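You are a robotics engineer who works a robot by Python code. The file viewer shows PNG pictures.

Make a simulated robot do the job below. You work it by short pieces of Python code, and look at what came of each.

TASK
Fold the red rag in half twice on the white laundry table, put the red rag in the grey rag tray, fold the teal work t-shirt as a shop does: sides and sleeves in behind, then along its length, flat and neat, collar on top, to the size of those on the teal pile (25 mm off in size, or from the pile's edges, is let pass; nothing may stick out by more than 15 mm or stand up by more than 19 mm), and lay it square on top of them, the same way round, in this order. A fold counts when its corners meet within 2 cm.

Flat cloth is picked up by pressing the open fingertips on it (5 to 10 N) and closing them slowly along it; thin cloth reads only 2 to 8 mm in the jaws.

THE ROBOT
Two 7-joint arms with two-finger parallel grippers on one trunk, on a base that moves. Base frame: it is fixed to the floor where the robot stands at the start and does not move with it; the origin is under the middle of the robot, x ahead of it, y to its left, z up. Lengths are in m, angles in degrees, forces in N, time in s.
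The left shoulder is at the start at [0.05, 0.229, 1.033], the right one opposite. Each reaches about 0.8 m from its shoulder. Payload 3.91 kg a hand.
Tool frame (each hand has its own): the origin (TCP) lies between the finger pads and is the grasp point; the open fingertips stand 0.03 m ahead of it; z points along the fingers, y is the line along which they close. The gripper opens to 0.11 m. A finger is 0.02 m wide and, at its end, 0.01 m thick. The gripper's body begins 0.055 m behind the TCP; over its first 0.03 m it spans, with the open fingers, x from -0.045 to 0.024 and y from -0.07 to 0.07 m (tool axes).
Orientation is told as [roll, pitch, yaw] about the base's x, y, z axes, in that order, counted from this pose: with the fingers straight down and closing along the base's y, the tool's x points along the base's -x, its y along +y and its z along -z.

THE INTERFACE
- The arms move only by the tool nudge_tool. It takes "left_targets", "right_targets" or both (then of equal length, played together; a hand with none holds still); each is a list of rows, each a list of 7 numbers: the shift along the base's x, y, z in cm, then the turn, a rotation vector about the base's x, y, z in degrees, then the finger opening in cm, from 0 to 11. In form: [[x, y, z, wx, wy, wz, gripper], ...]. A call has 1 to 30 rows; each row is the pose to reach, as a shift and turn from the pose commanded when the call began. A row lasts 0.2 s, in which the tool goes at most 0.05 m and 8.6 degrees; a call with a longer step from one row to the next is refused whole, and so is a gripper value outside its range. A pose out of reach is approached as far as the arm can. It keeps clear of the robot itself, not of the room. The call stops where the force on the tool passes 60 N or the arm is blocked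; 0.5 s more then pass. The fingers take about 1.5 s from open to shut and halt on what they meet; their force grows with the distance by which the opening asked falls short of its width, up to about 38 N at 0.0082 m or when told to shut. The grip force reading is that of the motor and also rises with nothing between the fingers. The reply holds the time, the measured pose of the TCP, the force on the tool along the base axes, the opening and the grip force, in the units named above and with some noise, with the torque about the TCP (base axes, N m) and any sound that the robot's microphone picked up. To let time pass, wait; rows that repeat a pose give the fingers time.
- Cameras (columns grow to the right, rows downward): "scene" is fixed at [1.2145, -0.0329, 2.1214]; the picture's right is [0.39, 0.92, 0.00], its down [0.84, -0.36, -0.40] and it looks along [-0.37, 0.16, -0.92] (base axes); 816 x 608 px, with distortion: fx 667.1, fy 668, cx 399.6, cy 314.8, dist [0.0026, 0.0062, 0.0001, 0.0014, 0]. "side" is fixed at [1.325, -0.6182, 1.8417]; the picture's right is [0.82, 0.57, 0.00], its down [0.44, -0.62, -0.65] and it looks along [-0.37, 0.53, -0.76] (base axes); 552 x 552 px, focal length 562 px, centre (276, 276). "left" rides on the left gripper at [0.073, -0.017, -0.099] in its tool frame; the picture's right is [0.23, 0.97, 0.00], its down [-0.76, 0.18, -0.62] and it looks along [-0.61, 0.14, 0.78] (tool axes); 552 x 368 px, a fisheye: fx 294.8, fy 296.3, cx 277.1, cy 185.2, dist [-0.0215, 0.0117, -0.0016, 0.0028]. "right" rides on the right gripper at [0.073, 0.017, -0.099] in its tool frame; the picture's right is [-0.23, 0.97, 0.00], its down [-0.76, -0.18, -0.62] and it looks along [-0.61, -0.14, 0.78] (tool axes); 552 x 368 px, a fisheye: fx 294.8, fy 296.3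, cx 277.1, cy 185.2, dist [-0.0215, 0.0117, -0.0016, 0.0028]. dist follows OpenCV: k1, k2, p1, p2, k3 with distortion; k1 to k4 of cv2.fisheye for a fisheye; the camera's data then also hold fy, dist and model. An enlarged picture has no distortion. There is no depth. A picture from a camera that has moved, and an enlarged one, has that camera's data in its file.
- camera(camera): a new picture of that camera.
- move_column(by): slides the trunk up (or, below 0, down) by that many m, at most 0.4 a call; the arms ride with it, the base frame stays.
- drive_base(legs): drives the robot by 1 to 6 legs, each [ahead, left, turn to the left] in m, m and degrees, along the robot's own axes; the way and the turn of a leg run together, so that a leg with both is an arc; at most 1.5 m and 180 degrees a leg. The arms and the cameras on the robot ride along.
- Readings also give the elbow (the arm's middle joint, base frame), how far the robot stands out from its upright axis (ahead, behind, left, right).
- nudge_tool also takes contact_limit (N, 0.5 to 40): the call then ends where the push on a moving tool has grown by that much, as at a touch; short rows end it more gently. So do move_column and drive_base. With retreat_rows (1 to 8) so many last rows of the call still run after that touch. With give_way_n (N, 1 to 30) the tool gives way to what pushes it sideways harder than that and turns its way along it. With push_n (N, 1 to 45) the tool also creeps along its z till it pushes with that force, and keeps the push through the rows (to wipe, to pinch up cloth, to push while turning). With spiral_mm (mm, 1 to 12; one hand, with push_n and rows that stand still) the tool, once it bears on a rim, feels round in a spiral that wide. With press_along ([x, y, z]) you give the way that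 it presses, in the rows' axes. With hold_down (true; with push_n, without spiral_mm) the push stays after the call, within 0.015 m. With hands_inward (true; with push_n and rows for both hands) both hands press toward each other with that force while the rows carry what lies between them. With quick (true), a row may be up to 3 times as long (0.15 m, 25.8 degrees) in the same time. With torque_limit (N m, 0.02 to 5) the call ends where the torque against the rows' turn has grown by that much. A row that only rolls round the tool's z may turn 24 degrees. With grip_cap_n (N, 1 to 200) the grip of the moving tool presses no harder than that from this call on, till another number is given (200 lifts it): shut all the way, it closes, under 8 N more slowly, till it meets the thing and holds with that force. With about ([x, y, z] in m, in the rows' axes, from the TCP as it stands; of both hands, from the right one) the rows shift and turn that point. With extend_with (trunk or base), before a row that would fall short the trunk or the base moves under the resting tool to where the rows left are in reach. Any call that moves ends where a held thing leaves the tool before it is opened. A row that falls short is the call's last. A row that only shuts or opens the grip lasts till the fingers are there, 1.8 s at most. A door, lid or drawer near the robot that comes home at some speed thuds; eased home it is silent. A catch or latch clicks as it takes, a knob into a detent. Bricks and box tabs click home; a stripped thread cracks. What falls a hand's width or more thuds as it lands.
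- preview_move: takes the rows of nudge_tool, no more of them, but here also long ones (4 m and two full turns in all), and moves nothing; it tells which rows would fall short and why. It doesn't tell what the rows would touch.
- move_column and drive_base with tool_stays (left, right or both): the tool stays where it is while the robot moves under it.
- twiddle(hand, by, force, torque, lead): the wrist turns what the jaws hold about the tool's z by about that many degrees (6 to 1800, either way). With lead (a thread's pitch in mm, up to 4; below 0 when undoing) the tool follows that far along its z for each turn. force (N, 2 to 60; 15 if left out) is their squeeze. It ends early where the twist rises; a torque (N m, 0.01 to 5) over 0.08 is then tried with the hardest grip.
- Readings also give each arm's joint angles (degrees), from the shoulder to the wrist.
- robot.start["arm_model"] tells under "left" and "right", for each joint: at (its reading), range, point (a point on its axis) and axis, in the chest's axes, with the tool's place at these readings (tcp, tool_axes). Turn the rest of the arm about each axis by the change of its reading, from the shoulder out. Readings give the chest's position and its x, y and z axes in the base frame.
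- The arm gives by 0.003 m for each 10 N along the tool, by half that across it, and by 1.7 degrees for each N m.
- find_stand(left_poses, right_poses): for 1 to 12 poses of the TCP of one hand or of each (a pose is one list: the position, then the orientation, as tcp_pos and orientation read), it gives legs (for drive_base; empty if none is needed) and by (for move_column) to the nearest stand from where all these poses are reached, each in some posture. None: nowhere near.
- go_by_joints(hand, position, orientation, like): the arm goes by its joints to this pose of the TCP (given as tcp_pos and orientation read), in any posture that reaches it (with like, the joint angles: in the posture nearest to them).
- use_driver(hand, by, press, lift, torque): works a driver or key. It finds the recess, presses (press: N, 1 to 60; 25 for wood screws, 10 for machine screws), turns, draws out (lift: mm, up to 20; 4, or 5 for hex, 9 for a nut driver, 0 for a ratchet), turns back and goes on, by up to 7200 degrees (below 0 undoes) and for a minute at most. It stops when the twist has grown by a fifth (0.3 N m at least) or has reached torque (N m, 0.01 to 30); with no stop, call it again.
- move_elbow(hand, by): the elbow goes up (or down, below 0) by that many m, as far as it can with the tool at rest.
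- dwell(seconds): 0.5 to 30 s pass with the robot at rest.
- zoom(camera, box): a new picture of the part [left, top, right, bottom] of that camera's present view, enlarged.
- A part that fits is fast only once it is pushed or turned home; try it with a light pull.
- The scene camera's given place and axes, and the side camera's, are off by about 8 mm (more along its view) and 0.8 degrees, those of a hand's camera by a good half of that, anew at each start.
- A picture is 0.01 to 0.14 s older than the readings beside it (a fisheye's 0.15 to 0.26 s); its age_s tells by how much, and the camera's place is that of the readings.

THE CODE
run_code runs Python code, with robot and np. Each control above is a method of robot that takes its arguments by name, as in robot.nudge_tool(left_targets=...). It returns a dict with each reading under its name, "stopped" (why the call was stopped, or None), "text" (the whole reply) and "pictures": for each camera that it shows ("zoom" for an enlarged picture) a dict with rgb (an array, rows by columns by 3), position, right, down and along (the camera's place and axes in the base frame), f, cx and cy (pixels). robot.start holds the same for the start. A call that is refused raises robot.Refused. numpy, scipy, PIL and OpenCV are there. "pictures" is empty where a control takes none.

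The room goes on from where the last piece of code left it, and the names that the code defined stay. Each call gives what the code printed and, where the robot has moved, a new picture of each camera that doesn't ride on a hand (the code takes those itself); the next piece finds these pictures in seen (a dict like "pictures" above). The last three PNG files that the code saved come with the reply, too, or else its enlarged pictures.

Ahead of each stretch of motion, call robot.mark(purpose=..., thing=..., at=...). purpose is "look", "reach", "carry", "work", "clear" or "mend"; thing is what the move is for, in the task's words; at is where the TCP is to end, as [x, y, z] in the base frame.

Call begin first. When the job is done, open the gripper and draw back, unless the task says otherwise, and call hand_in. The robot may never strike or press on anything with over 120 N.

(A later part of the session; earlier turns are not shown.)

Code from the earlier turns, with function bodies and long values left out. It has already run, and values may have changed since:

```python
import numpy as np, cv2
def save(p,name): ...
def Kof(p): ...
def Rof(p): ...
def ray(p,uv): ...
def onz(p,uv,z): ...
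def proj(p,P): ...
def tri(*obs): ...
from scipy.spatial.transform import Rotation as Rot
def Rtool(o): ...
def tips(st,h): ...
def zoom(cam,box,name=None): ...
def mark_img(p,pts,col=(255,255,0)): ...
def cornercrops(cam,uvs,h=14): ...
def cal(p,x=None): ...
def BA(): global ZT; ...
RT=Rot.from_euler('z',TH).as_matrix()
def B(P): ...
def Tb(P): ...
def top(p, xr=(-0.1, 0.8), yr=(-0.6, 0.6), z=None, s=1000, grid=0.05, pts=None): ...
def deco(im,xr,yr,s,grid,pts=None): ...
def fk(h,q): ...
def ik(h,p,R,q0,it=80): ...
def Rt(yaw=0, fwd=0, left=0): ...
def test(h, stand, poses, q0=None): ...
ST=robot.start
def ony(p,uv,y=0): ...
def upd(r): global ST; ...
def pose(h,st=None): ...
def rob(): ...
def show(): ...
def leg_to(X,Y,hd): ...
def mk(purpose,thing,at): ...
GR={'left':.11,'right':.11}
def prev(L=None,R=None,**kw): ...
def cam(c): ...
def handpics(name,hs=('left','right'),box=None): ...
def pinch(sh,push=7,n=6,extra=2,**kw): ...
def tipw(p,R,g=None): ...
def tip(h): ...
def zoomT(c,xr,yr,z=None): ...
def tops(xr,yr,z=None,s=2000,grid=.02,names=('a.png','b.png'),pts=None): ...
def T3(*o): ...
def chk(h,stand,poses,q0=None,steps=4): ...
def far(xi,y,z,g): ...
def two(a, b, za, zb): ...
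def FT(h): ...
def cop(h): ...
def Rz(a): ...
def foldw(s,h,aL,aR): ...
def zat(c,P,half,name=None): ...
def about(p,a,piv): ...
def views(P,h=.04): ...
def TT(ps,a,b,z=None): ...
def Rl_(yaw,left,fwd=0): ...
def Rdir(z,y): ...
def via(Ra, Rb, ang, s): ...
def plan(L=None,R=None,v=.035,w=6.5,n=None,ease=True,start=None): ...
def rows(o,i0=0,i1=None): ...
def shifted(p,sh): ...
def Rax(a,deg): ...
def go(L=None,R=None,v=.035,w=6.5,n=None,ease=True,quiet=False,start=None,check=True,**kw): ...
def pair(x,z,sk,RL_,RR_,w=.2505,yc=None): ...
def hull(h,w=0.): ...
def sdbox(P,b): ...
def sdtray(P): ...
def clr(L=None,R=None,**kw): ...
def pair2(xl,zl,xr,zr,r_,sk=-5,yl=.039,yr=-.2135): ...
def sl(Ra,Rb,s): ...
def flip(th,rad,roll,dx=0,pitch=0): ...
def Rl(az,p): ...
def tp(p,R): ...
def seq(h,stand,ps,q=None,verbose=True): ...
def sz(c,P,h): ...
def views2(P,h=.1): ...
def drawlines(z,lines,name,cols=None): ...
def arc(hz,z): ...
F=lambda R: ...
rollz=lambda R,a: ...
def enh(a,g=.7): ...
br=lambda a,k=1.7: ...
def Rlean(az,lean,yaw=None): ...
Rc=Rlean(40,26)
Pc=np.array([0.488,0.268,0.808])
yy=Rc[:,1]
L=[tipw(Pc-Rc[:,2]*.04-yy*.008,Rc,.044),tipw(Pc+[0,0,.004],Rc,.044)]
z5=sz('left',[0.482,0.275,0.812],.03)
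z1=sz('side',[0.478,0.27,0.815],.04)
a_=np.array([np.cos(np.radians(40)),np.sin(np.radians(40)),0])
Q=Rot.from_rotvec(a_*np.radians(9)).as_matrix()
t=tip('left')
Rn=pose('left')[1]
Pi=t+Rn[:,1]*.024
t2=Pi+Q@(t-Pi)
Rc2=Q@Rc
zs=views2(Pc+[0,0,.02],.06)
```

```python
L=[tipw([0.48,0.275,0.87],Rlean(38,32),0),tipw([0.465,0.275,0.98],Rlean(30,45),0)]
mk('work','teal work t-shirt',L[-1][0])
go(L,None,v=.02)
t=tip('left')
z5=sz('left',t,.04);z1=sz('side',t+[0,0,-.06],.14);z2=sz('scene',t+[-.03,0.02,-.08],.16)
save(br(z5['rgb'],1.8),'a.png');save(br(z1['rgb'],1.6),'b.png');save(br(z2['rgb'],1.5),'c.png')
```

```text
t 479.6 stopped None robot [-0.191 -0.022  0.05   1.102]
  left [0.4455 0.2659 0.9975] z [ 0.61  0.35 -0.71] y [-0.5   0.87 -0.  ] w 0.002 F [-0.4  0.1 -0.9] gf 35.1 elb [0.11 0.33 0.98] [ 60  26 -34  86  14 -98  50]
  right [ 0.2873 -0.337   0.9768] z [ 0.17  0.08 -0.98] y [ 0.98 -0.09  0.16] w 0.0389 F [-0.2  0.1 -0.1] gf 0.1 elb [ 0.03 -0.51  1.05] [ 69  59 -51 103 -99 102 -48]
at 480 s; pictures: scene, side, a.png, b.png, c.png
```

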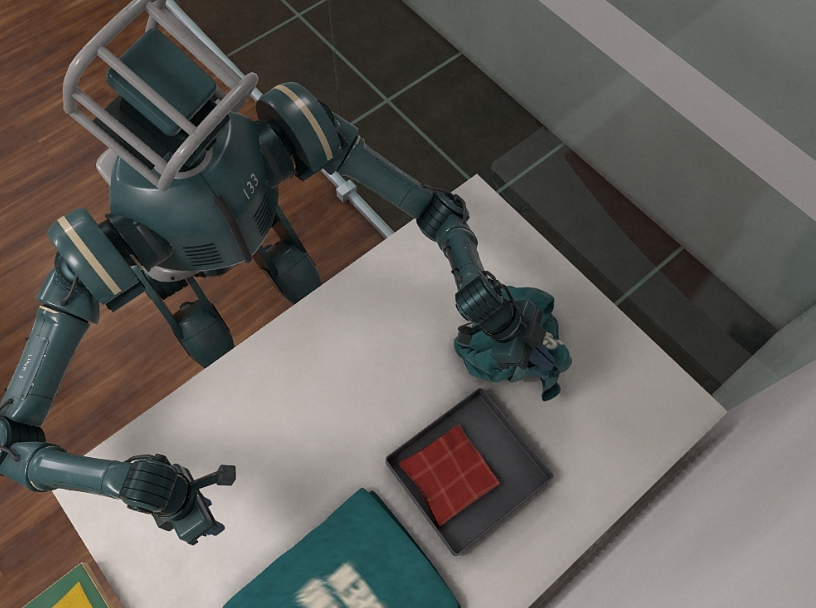

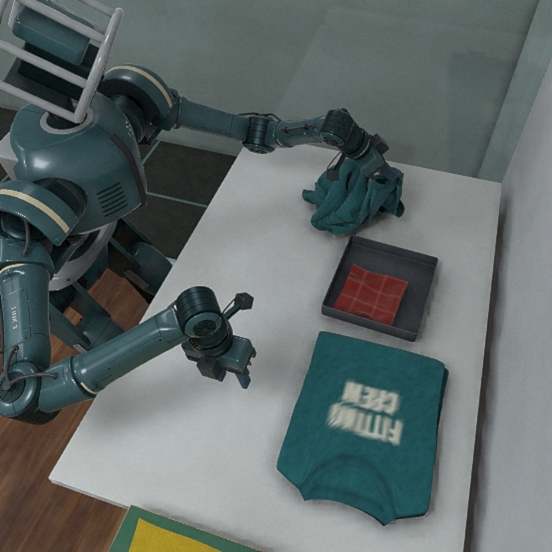

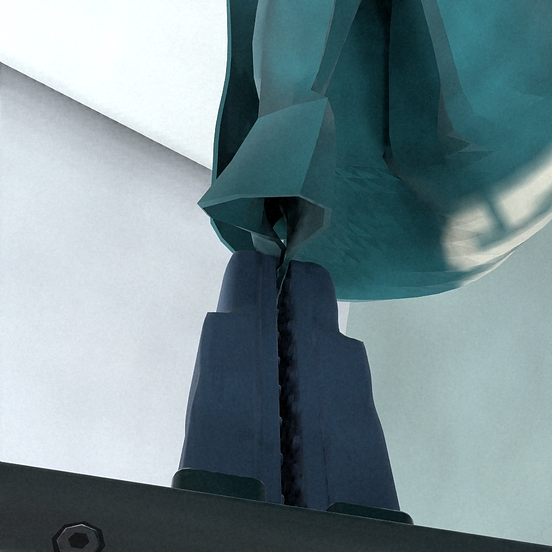

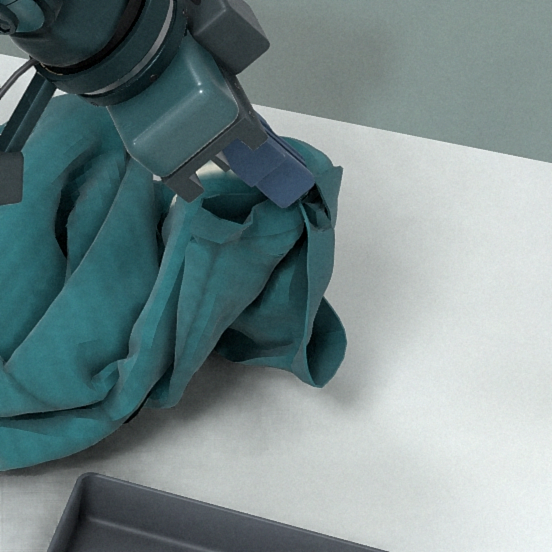

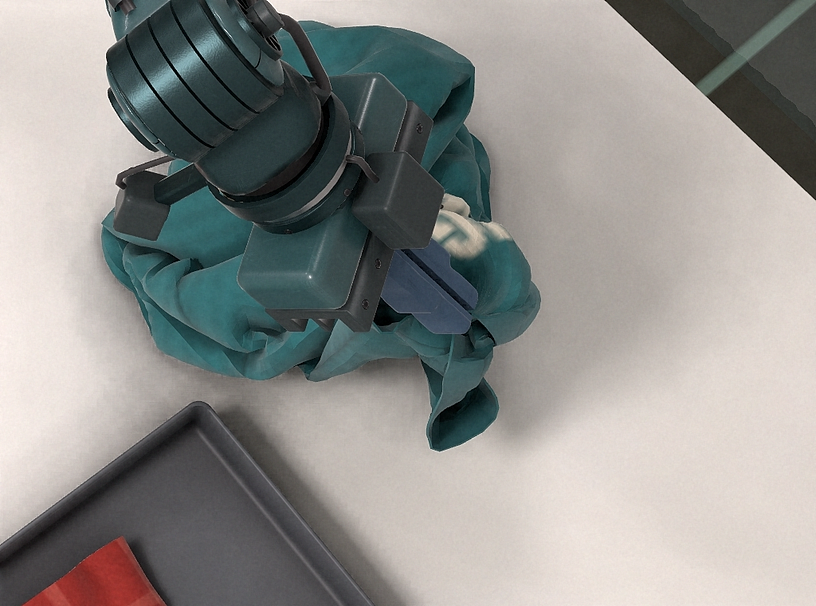

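```python
L=[tipw([0.43,0.29,1.13],Rlean(20,58),0),tipw([0.36,0.29,1.32],Rlean(5,72),0),tipw([0.28,0.24,1.48],Rlean(-10,80),0),tipw([0.24,0.13,1.54],Rlean(-22,82),0)]
print(prev(L)['text'])
q,_=seq('left',tuple(rob()),[(w[0]+w[1][:,2]*.03,w[1]) for w in L])
```

```text
22 rows; every row is in reach
every row is in reach
   [0.43 0.29 1.13] err 0.0 marg 13 [  69.   34.  -30.  100.   21. -102.   40.] elb [0.11 0.37 1.03]
   [0.36 0.29 1.32] err 0.0 marg 11 [  88.   37.  -22.  102.   36. -104.   26.] elb [0.11 0.39 1.11]
   [0.28 0.24 1.48] err 0.0001 marg 9 [ 114.   30.  -22.   87.   48. -106.   19.] elb [0.1  0.36 1.23]
   [0.24 0.13 1.54] err 0.0 marg 10 [ 124.   16.  -21.   77.   49. -105.   21.] elb [0.1  0.29 1.29]
at 480 s; pictures: scene, side
```

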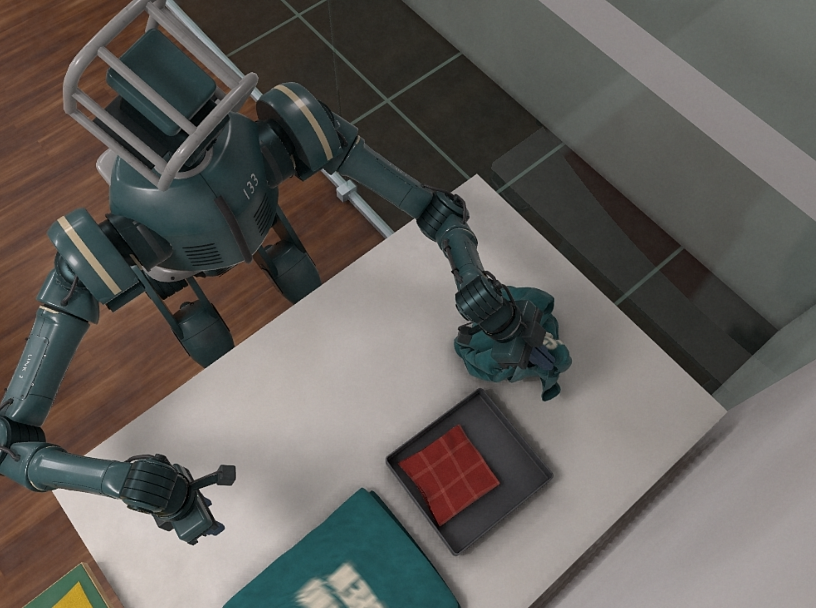

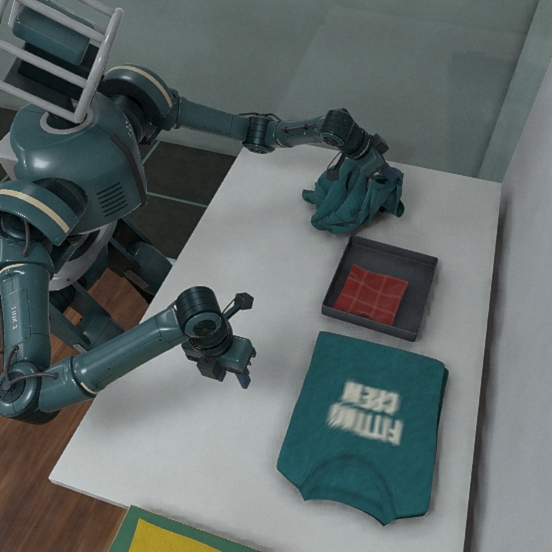

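```python
L=L[:2]+[tipw([0.29,0.22,1.46],Rlean(-10,80),0)]
mk('work','teal work t-shirt',L[-1][0])
go(L,None,v=.028)
t=tip('left')
z1=sz('side',t+[0,0,-.35],.36);z2=sz('scene',t+[0,0.0,-.3],.3);z5=cam('left')
save(br(z1['rgb'],1.5),'a.png');save(br(z2['rgb'],1.4),'b.png');save(br(z5['rgb'],1.5),'c.png')
```

```text
t 484.9 stopped None robot [-0.191 -0.022  0.05   1.102]
  left [0.2616 0.2254 1.4646] z [ 0.97 -0.17 -0.17] y [ 0.17  0.98 -0.  ] w 0.0017 F [-0.4  0.  -1.8] gf 34.1 elb [0.1  0.36 1.21] [ 110   30  -24   91   49 -104   23]
  right [ 0.2874 -0.3372  0.9768] z [ 0.17  0.08 -0.98] y [ 0.98 -0.09  0.16] w 0.0389 F [-0.4  0.1 -0.2] gf 0.0 elb [ 0.03 -0.51  1.05] [ 69  59 -51 103 -99 102 -47]
at 486 s; pictures: scene, side, a.png, b.png, c.png
```

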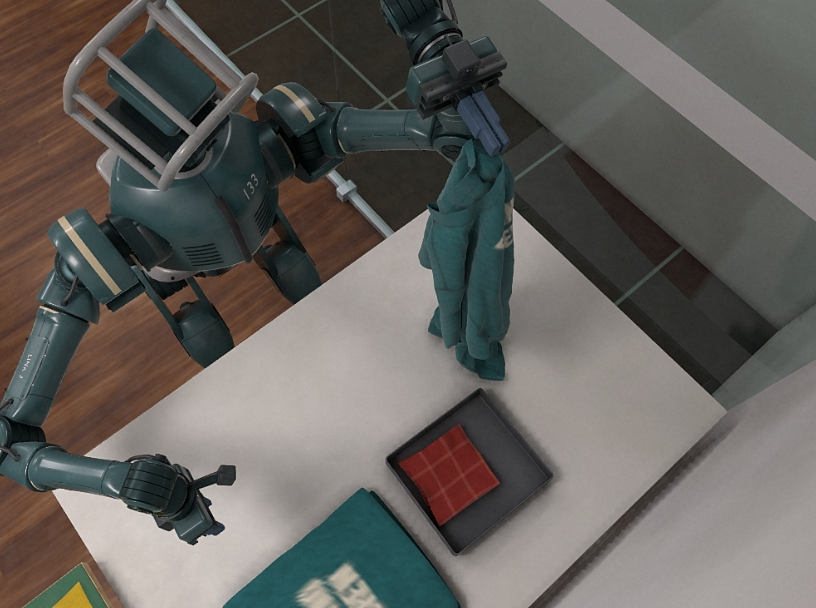

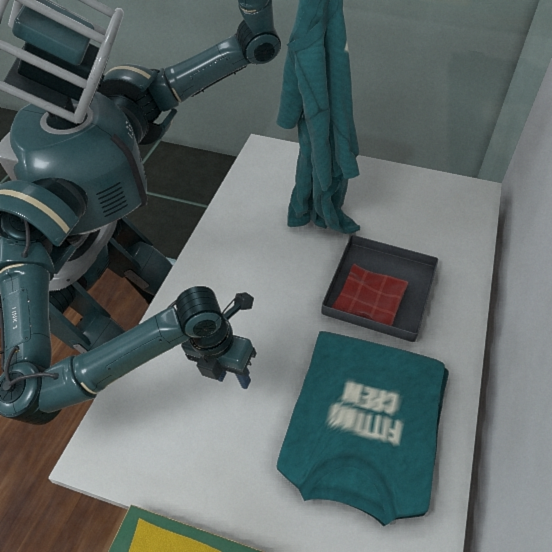

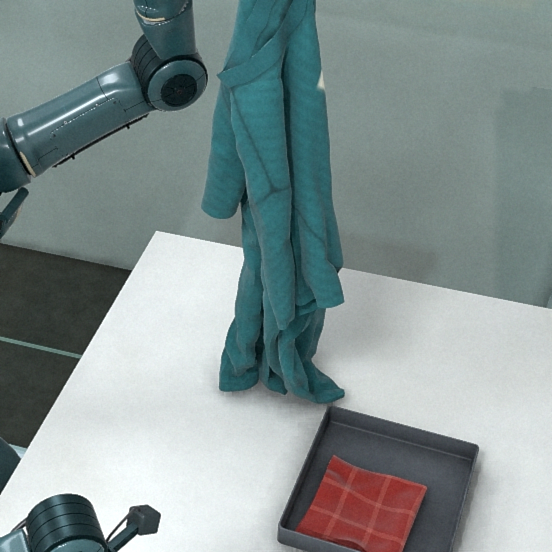

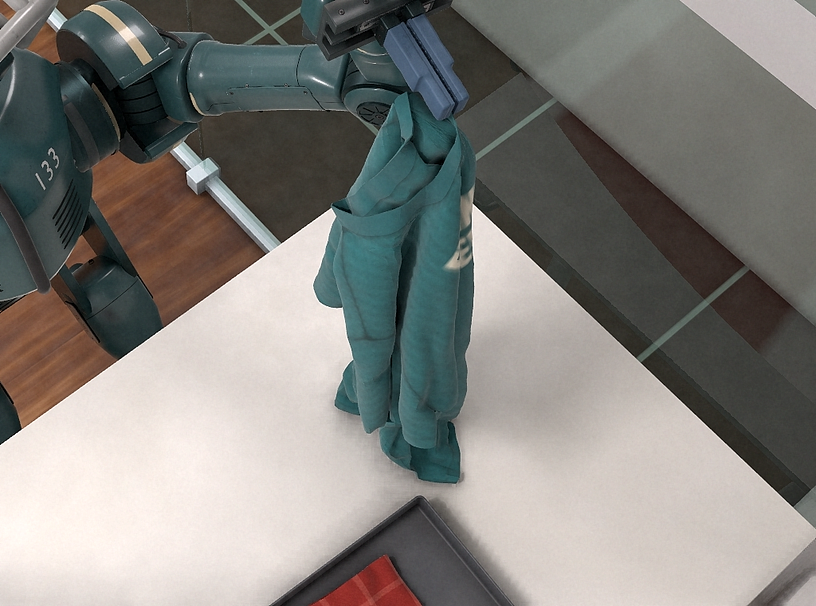

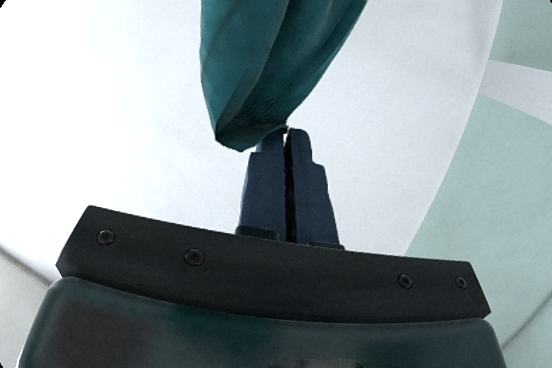

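```python
za=sz('side',[0.28,0.19,1.17],.2);zb=sz('scene',[0.28,0.19,1.2],.14)
save(br(za['rgb'],1.9),'a.png');save(br(zb['rgb'],1.7),'b.png')
zc=sz('scene',t+[-.01,-0.01,-.04],.06);save(br(zc['rgb'],1.7),'c.png')
```

```text
at 487 s; pictures: a.png, b.png, c.png
```

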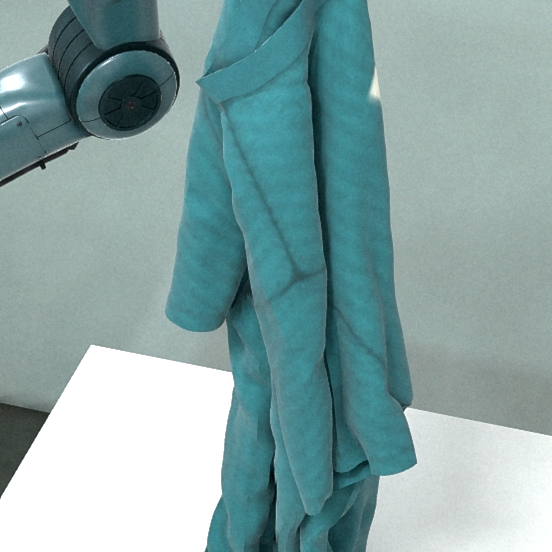

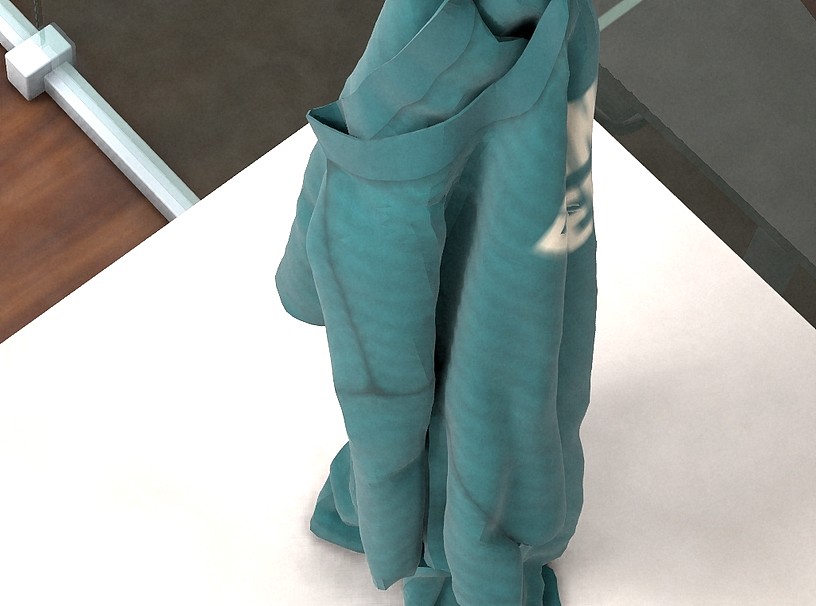

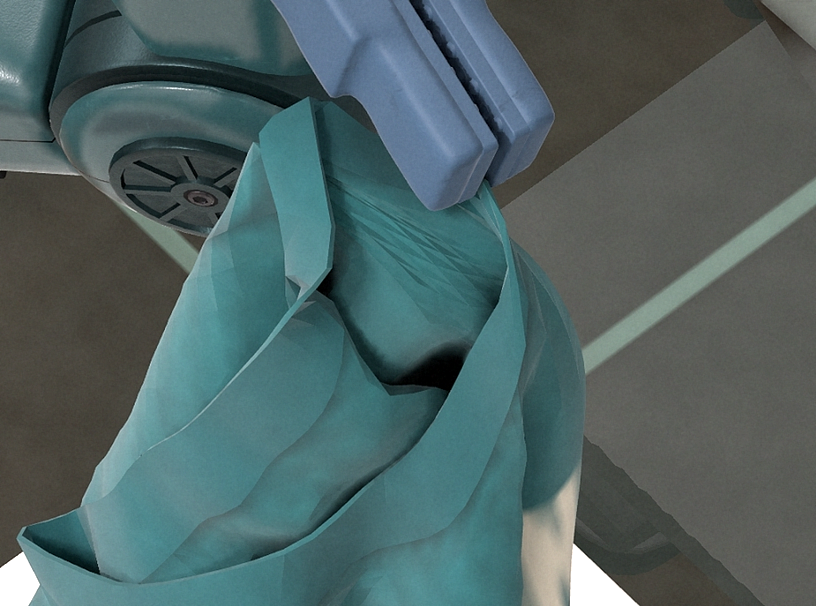

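```python
for nm,a,b in (('HPS',(196,80),(307,114)),('seam top',(221,103),(327,160)),('junction',(298,275),(373,390)),('sleeve tip',(318,515),(385,589)),('left side',(262,305),(338,392)),('right side',(325,272),(430,386)),('arm2',(373,355),(487,520))):
    print(nm,T3((za,a),(zb,b)))
```

```text
HPS (array([0.2262, 0.167 , 1.315 ]), array([0.0006, 0.0006]))
seam top (array([0.2438, 0.1636, 1.3045]), array([0.0007, 0.0007]))
junction (array([0.3047, 0.1463, 1.2037]), array([0.0007, 0.0007]))
sleeve tip (array([0.3322, 0.1531, 0.9967]), array([0.0001, 0.0001]))
left side (array([0.2844, 0.1437, 1.1768]), array([0.0017, 0.0017]))
right side (array([0.3169, 0.172 , 1.1926]), array([0.0012, 0.0012]))
arm2 (array([0.3624, 0.1697, 1.1346]), array([0.0053, 0.0053]))
at 487 s; pictures: none, as the robot has not moved
```

```python
Rs1=Rdir([0.2,0.93,0.3],[0.98,-0.2,0]);print(Rs1.round(2))
Ps=np.array([0.331,0.175,1.03])
R=[tipw([0.30,-0.15,0.98],sl(pose('right')[1],Rs1,.55),.045),tipw(Ps-Rs1[:,2]*.085,Rs1,.055)]
clr(None,R+[tipw(Ps,Rs1,.055)]);print(prev(None,R+[tipw(Ps,Rs1,.055)])['text'])
Rs2=Rdir([0.45,0.7,-0.55],[0.85,-0.53,0])
q,_=seq('right',tuple(rob()),[(w[0]+w[1][:,2]*.03,w[1]) for w in R]+[(Ps,Rs1),([0.27,0.05,1.18],sl(Rs1,Rs2,.5)),([0.25,0.02,1.36],Rs2)])
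```

```text
[[-0.06  0.98  0.2 ]
 [-0.29 -0.21  0.93]
 [ 0.95 -0.    0.3 ]]
clear {'right': {}}
21 rows; every row is in reach
every row is in reach
   [ 0.3  -0.15  0.98] err 0.0001 marg 39 [ 41.  47. -26. 105. -78.  69. -46.] elb [ 0.02 -0.47  0.95]
   [0.314 0.096 1.004] err 0.0 marg 25 [ 29.   2. -29.  89. -71.  44. -75.] elb [ 0.03 -0.25  0.84]
   [0.331 0.175 1.03 ] err 0.0 marg 16 [ 38.  -7. -34.  77. -73.  38. -76.] elb [ 0.06 -0.2   0.87]
   [0.27 0.05 1.18] err 0.0 marg 29 [  62.   18.  -34.  115. -113.   60.   10.] elb [ 0.13 -0.33  0.98]
   [0.25 0.02 1.36] err 0.0002 marg 19 [110.   9. -35.  80. -98.  96.  18.] elb [ 0.14 -0.29  1.22]
at 487 s; pictures: scene, side
```

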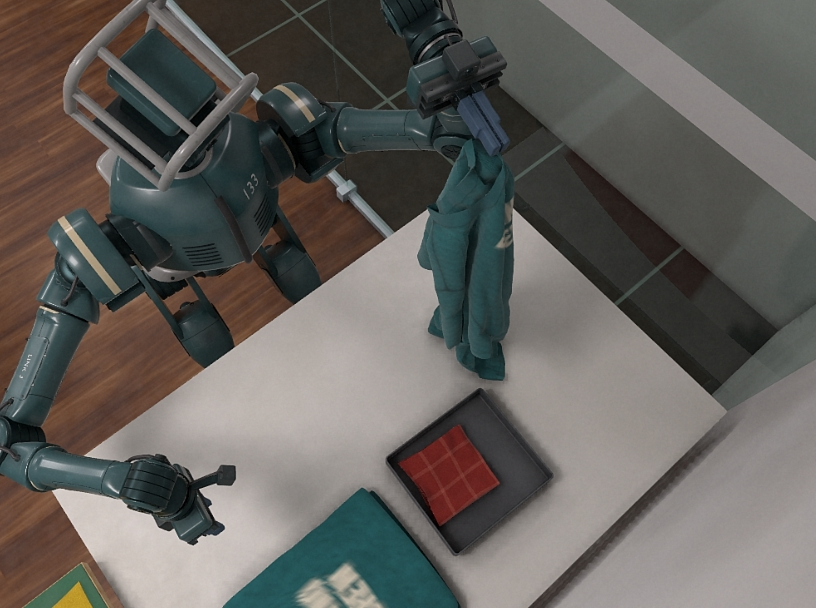

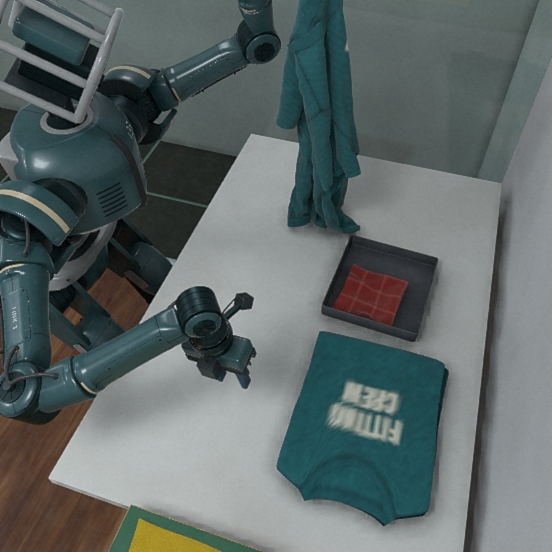

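```python
Rs1=Rdir([0.22,0.96,0.15],[0.98,-0.22,0])
mk('reach','teal work t-shirt',Ps-Rs1[:,2]*.115)
r=upd(robot.move_column(by=0.14,tool_stays='left'));show()
R=[tipw([0.30,-0.13,1.05],sl(pose('right')[1],Rs1,.55),.045),tipw(Ps-Rs1[:,2]*.085,Rs1,.055)]
q,_=seq('right',tuple(rob()),[(w[0]+w[1][:,2]*.03,w[1]) for w in R]+[(Ps,Rs1)])
print(prev(None,R+[tipw(Ps,Rs1,.055)])['text'])
```

```text
t 489.9 stopped None robot [-0.191 -0.022  0.05   1.243]
  left [0.261  0.2253 1.4645] z [ 0.97 -0.17 -0.17] y [0.17 0.98 0.  ] w 0.0017 F [-0.3 -0.  -1.7] gf 34.2 elb [0.1  0.4  1.23] [  83   40  -16  120   50 -100   32]
  right [ 0.2875 -0.337   1.1163] z [ 0.17  0.08 -0.98] y [ 0.98 -0.09  0.16] w 0.0389 F [-0.6  0.3 -0.3] gf 0.2 elb [ 0.02 -0.51  1.19] [ 69  59 -51 103 -99 101 -48]
   [ 0.3  -0.13  1.05] err 0.0001 marg 39 [ 37.  45. -32. 105. -86.  65. -47.] elb [ 0.01 -0.46  1.07]
   [0.312 0.093 1.017] err 0.0 marg 27 [ 24.   4. -30.  78. -70.  48. -88.] elb [-0.   -0.26  0.97]
   [0.331 0.175 1.03 ] err 0.0 marg 16 [ 31.  -7. -34.  66. -71.  43. -92.] elb [ 0.03 -0.2   0.99]
20 rows; every row is in reach
every row is in reach
at 490 s; pictures: scene, side
```

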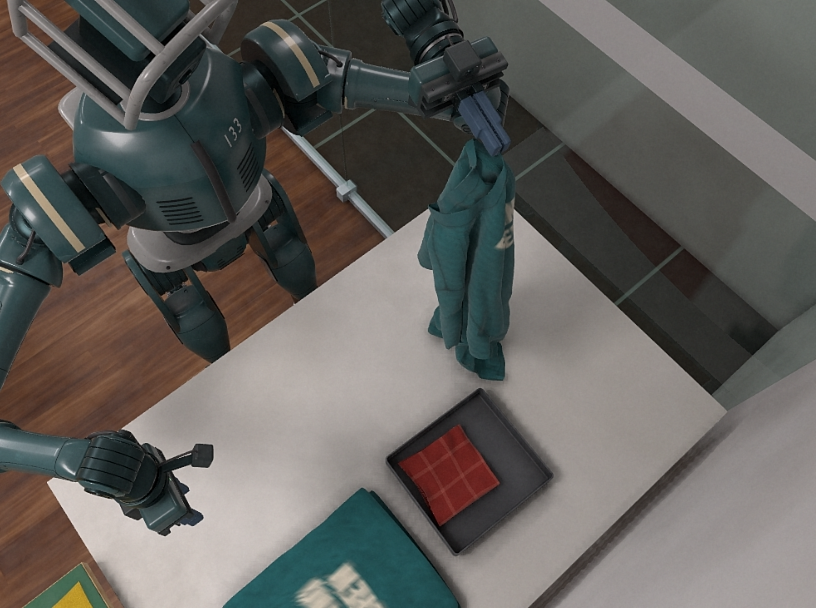

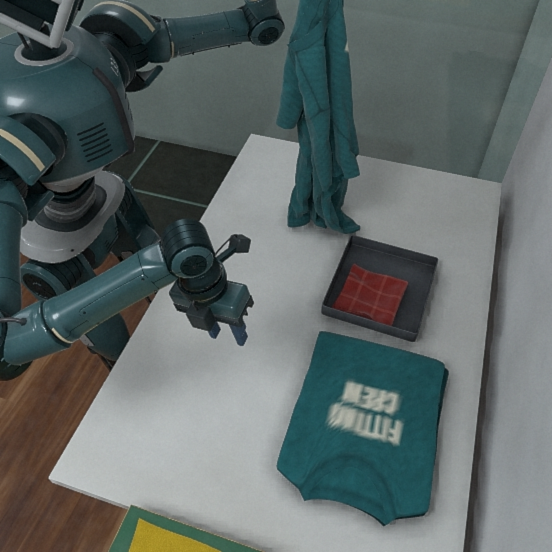

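```python
go(None,R)
z4=sz('right',Ps+[0,-.02,0],.07);z1=sz('side',Ps+[0,-.02,0],.09);z2=sz('scene',Ps+[0,-.02,0],.07)
save(br(z4['rgb'],1.8),'a.png');save(br(z1['rgb'],1.8),'b.png');save(br(z2['rgb'],1.6),'c.png')
```

```text
t 494.8 stopped None robot [-0.191 -0.022  0.05   1.243]
  left [0.2613 0.2253 1.4646] z [ 0.97 -0.17 -0.17] y [0.17 0.98 0.  ] w 0.0017 F [ 0.1 -0.  -1.5] gf 34.1 elb [0.1  0.4  1.23] [  83   40  -16  120   50 -100   32]
  right [0.3047 0.0633 1.0144] z [0.22 0.96 0.15] y [ 0.97 -0.23 -0.  ] w 0.0541 F [-0.4  0.7 -0.5] gf 0.0 elb [ 0.01 -0.28  0.97] [ 26   7 -36  79 -64  43 -90]
at 495 s; pictures: scene, side, a.png, b.png, c.png
```

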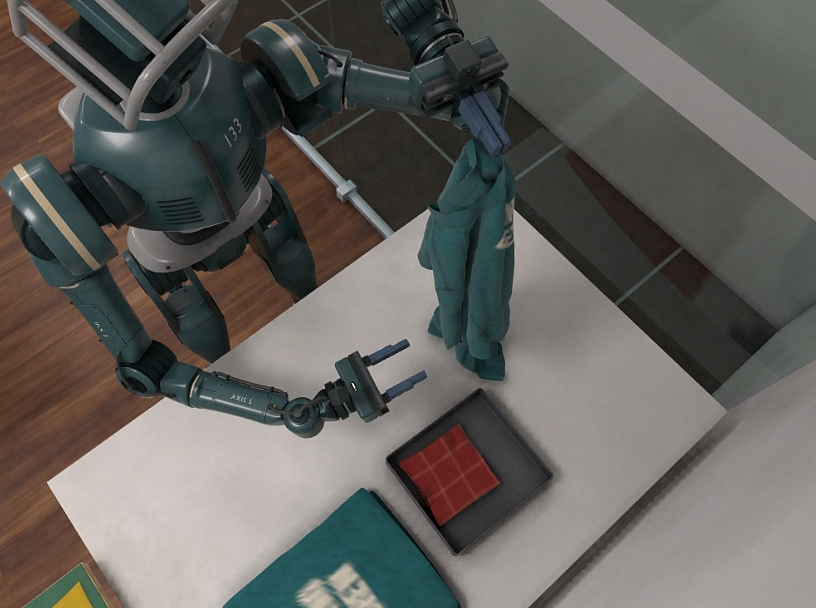

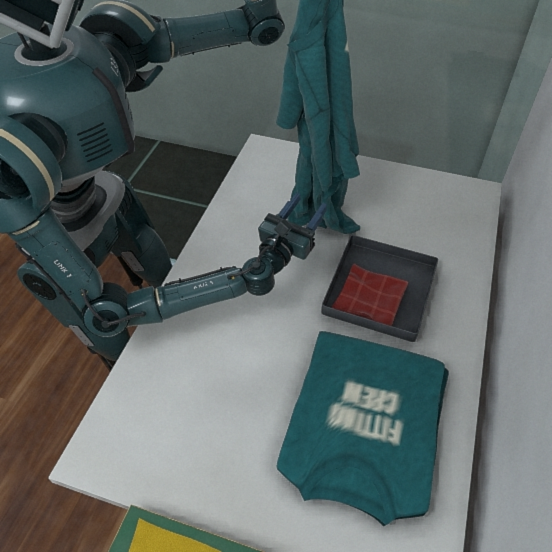

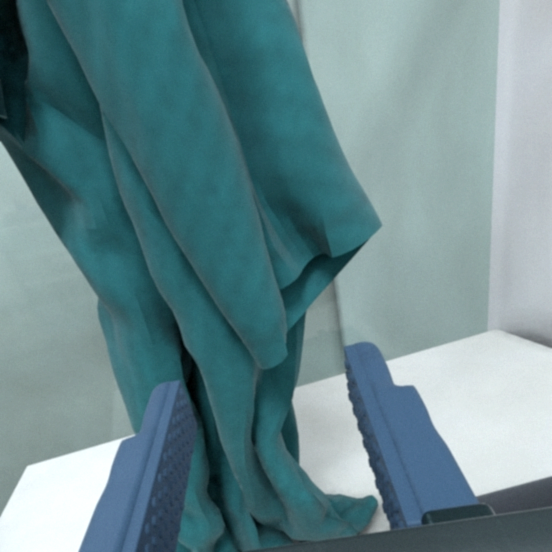

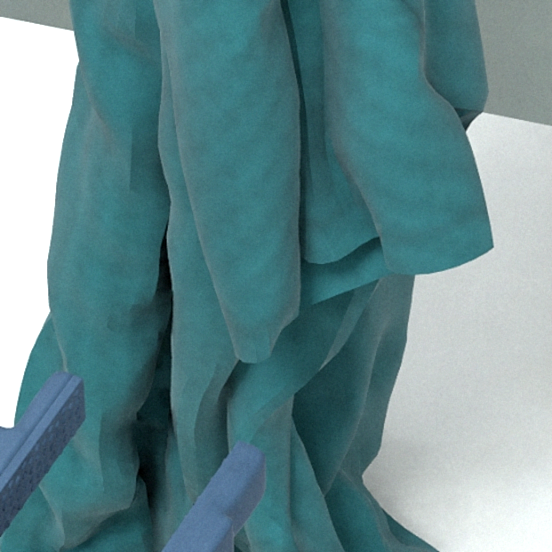

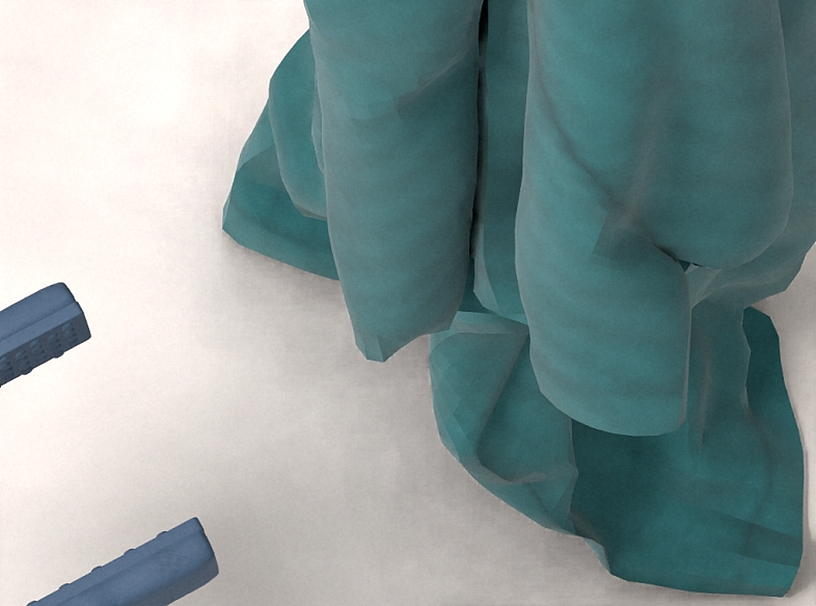

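```python
a=T3((z4,(270,368)),(z1,(255,361)));b=T3((z2,(377,360)),(z1,(255,361)));u=T3((z4,(381,226)),(z1,(493,246)));print(a,b,u, np.linalg.norm(u[0]-a[0]))
print(T3((z2,(448,330)),(z1,(296,317))))
Ps=np.array([a[0][0]+.003,a[0][1]+.024,a[0][2]+.031]);print(Ps)
mk('reach','teal work t-shirt',Ps-Rs1[:,2]*.03)
go(None,[tipw(Ps-Rs1[:,2]*.04,Rs1,.05),tipw(Ps,Rs1,.046)],v=.02)
z4=sz('right',Ps,.05);z1=sz('side',Ps,.07);z2=sz('scene',Ps,.06)
save(br(z4['rgb'],1.8),'a.png');save(br(z1['rgb'],1.8),'b.png');save(br(z2['rgb'],1.6),'c.png')
```

```text
(array([0.327 , 0.1439, 1.0051]), array([0.0025, 0.0025])) (array([0.3284, 0.1507, 0.9967]), array([0.001, 0.001])) (array([0.3962, 0.1664, 1.0512]), array([0.001, 0.001])) 0.08614000232180156
(array([0.3367, 0.1655, 1.006 ]), array([0.0001, 0.0001]))
[0.33   0.1679 1.0361]
t 496.3 stopped None robot [-0.191 -0.022  0.05   1.243]
  left [0.2612 0.2252 1.4647] z [ 0.97 -0.17 -0.17] y [0.17 0.98 0.  ] w 0.0017 F [-0.2 -0.  -1.9] gf 34.4 elb [0.1  0.4  1.23] [  83   40  -16  120   50 -100   32]
  right [0.3227 0.1398 1.0311] z [0.22 0.96 0.16] y [ 0.97 -0.22  0.  ] w 0.0469 F [-0.4  0.7 -0.4] gf 0.1 elb [ 0.04 -0.22  0.99] [ 32  -4 -38  67 -66  40 -92]
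at 497 s; pictures: scene, side, a.png, b.png, c.png
```

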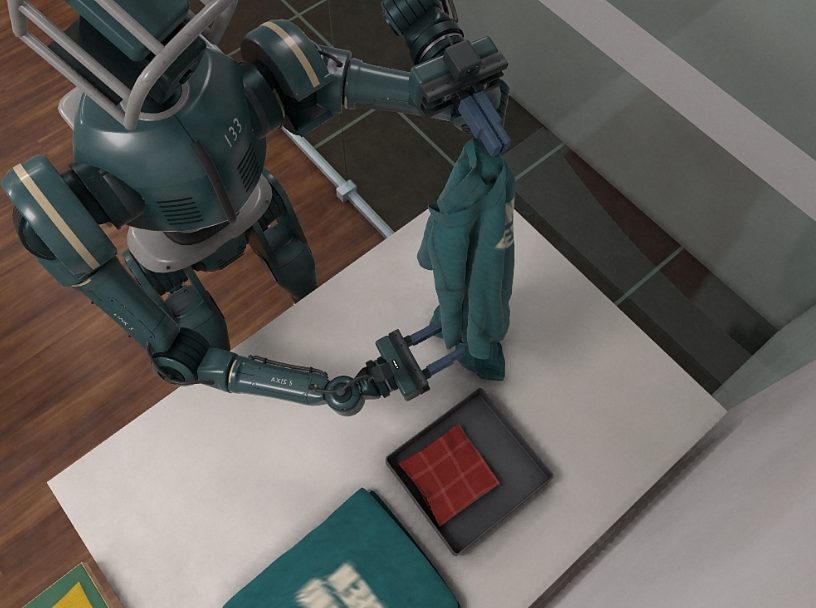

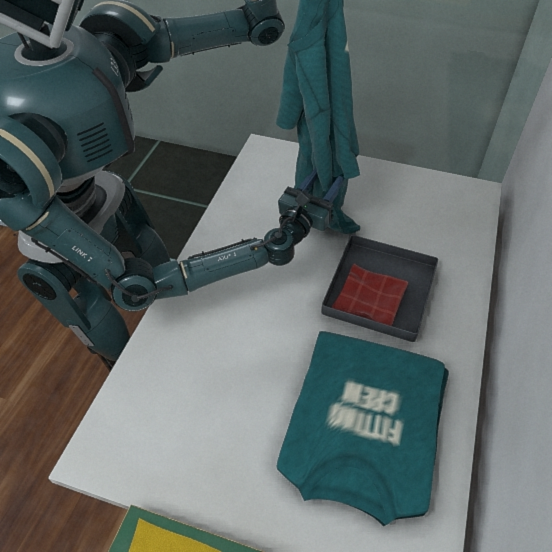

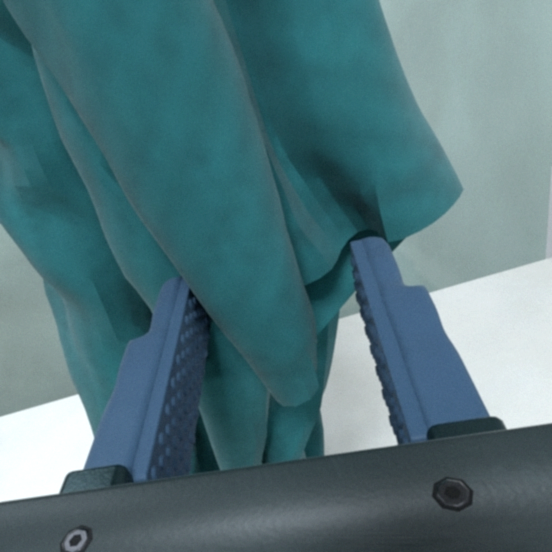

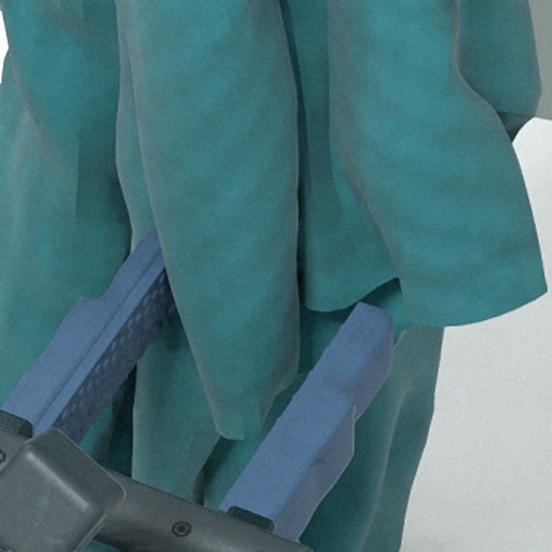

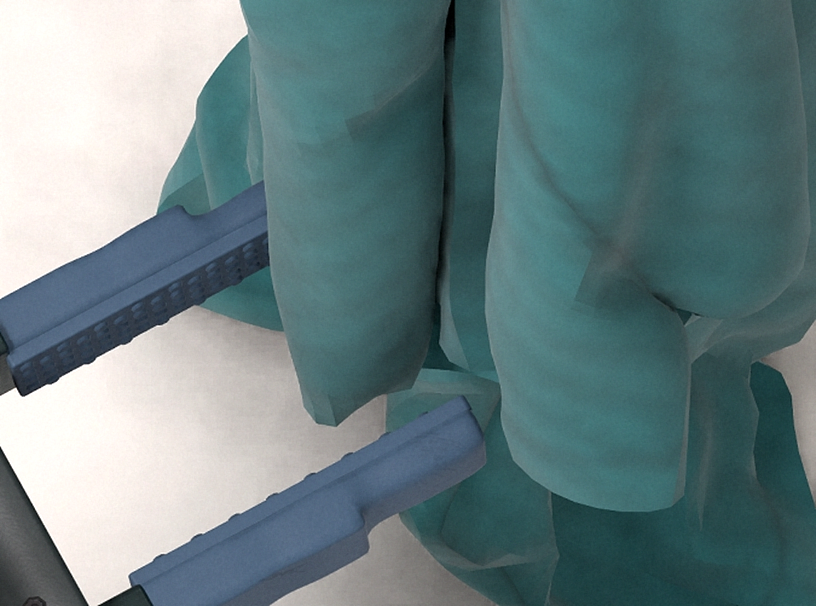

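```python
def shut(h,shift=None,n=4):
    g0=GR[h]*100;sh=np.zeros(3) if shift is None else RT@np.array(shift,float)*100
    r=upd(robot.nudge_tool(**{h+'_targets':[[*map(float,sh*s),0,0,0,float(g0*(1-s))] for s in list(np.linspace(0,1,n+1)[1:])+[1]]}));GR[h]=0;return r
shut('right',shift=Rs1[:,2]*.004);show()
Rs2=Rdir([0.4,0.8,-0.45],[0.9,-0.43,0])
RL=pose('left')[1]
R=[tipw([0.315,0.09,1.06],Rs1,0),tipw([0.285,0.0,1.19],sl(Rs1,Rs2,.5),0),tipw([0.26,-0.06,1.36],Rs2,0)]
L=[tipw([0.29,0.225,1.45],RL,0),tipw([0.28,0.25,1.39],Rlean(-15,72),0),tipw([0.27,0.27,1.28],Rlean(-22,62),0)]
print(prev(L,R)['text'])
q,_=seq('left',tuple(rob()),[(w[0]+w[1][:,2]*.03,w[1]) for w in L])
q,_=seq('right',tuple(rob()),[(w[0]+w[1][:,2]*.03,w[1]) for w in R])
```

```text
t 502.6 stopped None robot [-0.191 -0.022  0.05   1.243]
  left [0.2613 0.2253 1.4646] z [ 0.97 -0.17 -0.17] y [0.17 0.98 0.  ] w 0.0017 F [ 0.1 -0.  -1.8] gf 35.0 elb [0.1  0.4  1.23] [  83   40  -16  120   50 -100   32]
  right [0.324  0.1431 1.0312] z [0.22 0.96 0.15] y [ 0.97 -0.22  0.  ] w 0.0046 F [-0.5  0.6 -0.7] gf 6.9 elb [ 0.04 -0.22  0.99] [ 33  -4 -38  66 -66  40 -92]
15 rows; every row is in reach
every row is in reach
   [0.29  0.225 1.45 ] err 0.0 marg 15 [  81.   41.  -15.  122.   50. -100.   32.] elb [0.1  0.41 1.22]
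   [0.28 0.25 1.39] err 0.0 marg 15 [  69.   47.   -6.  124.   62. -100.   27.] elb [0.07 0.43 1.19]
   [0.27 0.27 1.28] err 0.0 marg 16 [ 44.  48.  10. 128.  70. -98.  16.] elb [0.01 0.44 1.11]
   [0.315 0.09  1.06 ] err 0.0 marg 32 [ 28.   9. -36.  84. -67.  41. -81.] elb [ 0.02 -0.29  0.98]
   [0.285 0.    1.19 ] err 0.0002 marg 28 [ 51.  38. -45. 116. -96.  37. -14.] elb [ 0.06 -0.43  1.09]
   [ 0.26 -0.06  1.36] err 0.0001 marg 33 [ 87.  39. -41. 111. -86.  72.  10.] elb [ 0.11 -0.44  1.24]
at 503 s; pictures: scene, side
```

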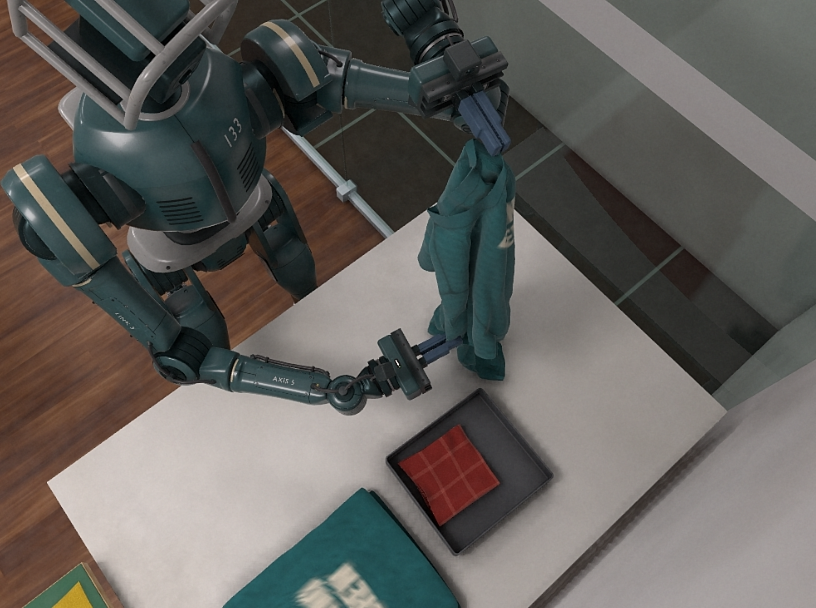

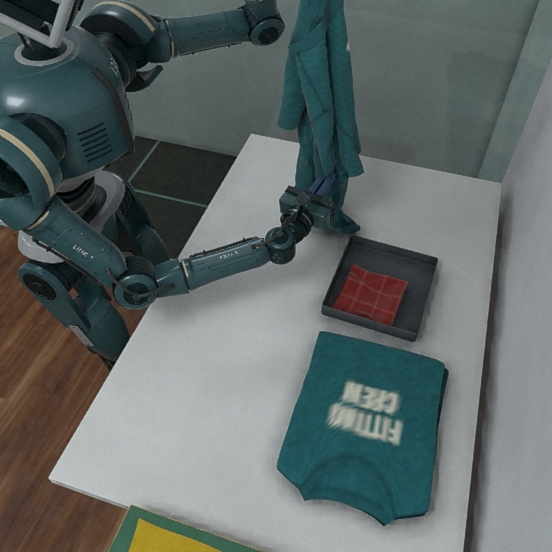

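```python
print(ST['text'][:900])
r=robot.camera(camera='right');print(r['text'][:600])
z4=sz('right',tip('right'),.04);z2=sz('scene',tip('right'),.05)
save(br(z4['rgb'],1.8),'a.png');save(br(z2['rgb'],1.6),'b.png')
```

```text
time: 502.6
left_tcp_pos: [0.7778, 0.2841, 1.4646]
left_orientation: [0.4, -80.2, 6.6]
left_ft_force: [0.1, 0.0, -1.8]
left_wrist_torque: [0.01, -0.01, 0.03]
left_width: 0.0017
left_gripper_force: 35.0
left_joint angles: [83.4, 40.4, -16.4, 119.9, 50.0, -100.2, 32.1]
left_elbow: [0.569, 0.4048, 1.234]
right_tcp_pos: [0.8619, 0.2239, 1.0312]
right_orientation: [179.7, 81.1, 93.8]
right_ft_force: [-0.6, 0.4, -0.7]
right_wrist_torque: [0.23, -0.07, -0.1]
right_width: 0.0046
right_gripper_force: 6.9
right_joint angles: [32.9, -4.4, -38.5, 66.5, -65.7, 39.8, -92.4]
right_elbow: [0.6949, -0.204, 0.9929]
right joints allow a turn about the tool's z of: [330.0, -80.0]
trunk travel left (down, up): [-0.463, 0.04]
robot x, y, heading: [0.4178, -0.085, 17.1]
stands out: [0.56, 0.3, 0.5, 0.3]
chest position: [0.4181, -0.0878, 1.2427]
chest axes: [[0.9554, 0.2954, -0.0001], [-0.2954, 0.9554, -0.0001]
taken
at 503 s; pictures: a.png, b.png
```

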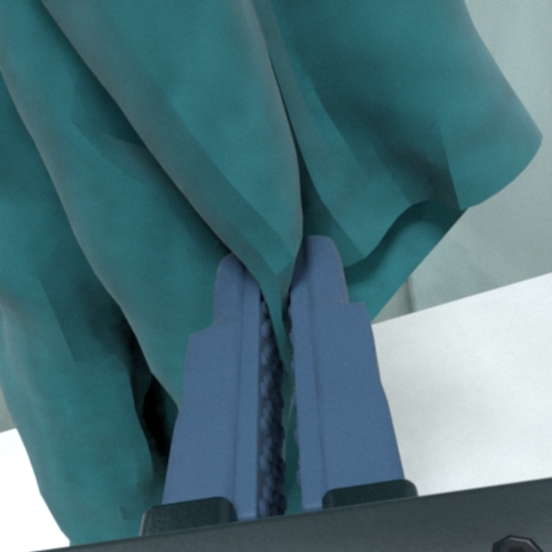

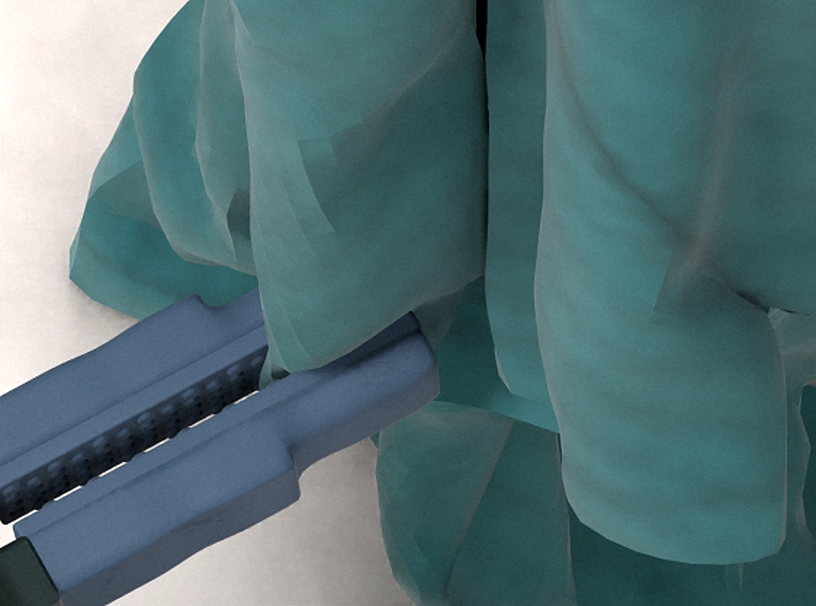

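```python
r=upd(robot.nudge_tool(right_targets=[[0,0,0,0,0,0,0]],grip_cap_n=200));show()
```

```text
t 502.9 stopped None robot [-0.191 -0.022  0.05   1.243]
  left [0.2613 0.2253 1.4646] z [ 0.97 -0.17 -0.17] y [0.17 0.98 0.  ] w 0.0017 F [-0.2 -0.  -1.8] gf 34.5 elb [0.1  0.4  1.23] [  83   40  -16  120   50 -100   32]
  right [0.324  0.1431 1.0312] z [0.22 0.96 0.15] y [ 0.97 -0.22  0.  ] w 0.0046 F [-0.4  0.7 -0.8] gf 7.0 elb [ 0.04 -0.22  0.99] [ 33  -4 -38  66 -66  40 -92]
at 503 s; pictures: scene, side
```

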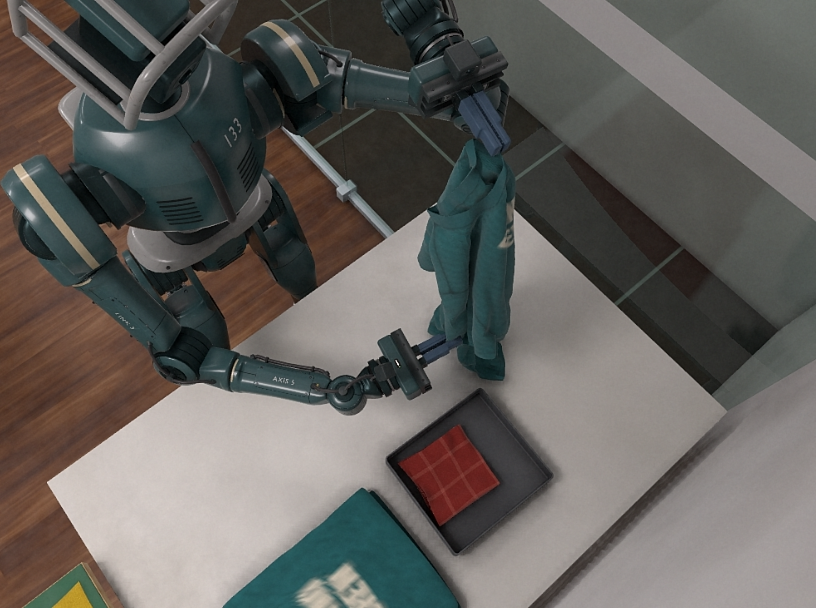

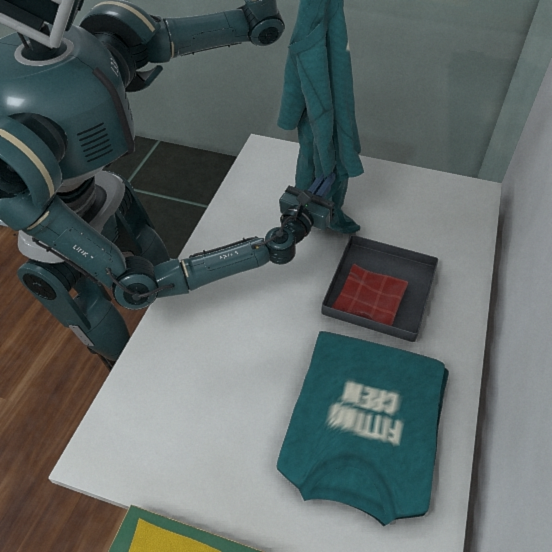

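```python
mk('work','teal work t-shirt',R[0][0])
r=go(None,R[:1],v=.02,grip_cap_n=200)
print([l for l in r['text'].split('\n') if 'grip' in l or 'cap' in l])
```

```text
t 504.4 stopped None robot [-0.191 -0.022  0.05   1.243]
  left [0.2613 0.2254 1.4645] z [ 0.97 -0.17 -0.17] y [0.17 0.98 0.  ] w 0.0017 F [-0.4  0.  -1.6] gf 34.4 elb [0.1  0.4  1.23] [  83   40  -16  120   50 -100   32]
  right [0.3081 0.061  1.0559] z [0.22 0.96 0.15] y [ 0.98 -0.22  0.  ] w 0.0046 F [-0.2  0.6 -1.1] gf 6.1 elb [ 0.02 -0.29  0.98] [ 29  10 -38  84 -66  40 -82]
['left_gripper_force: 34.4', 'right_gripper_force: 6.1']
at 504 s; pictures: scene, side
```

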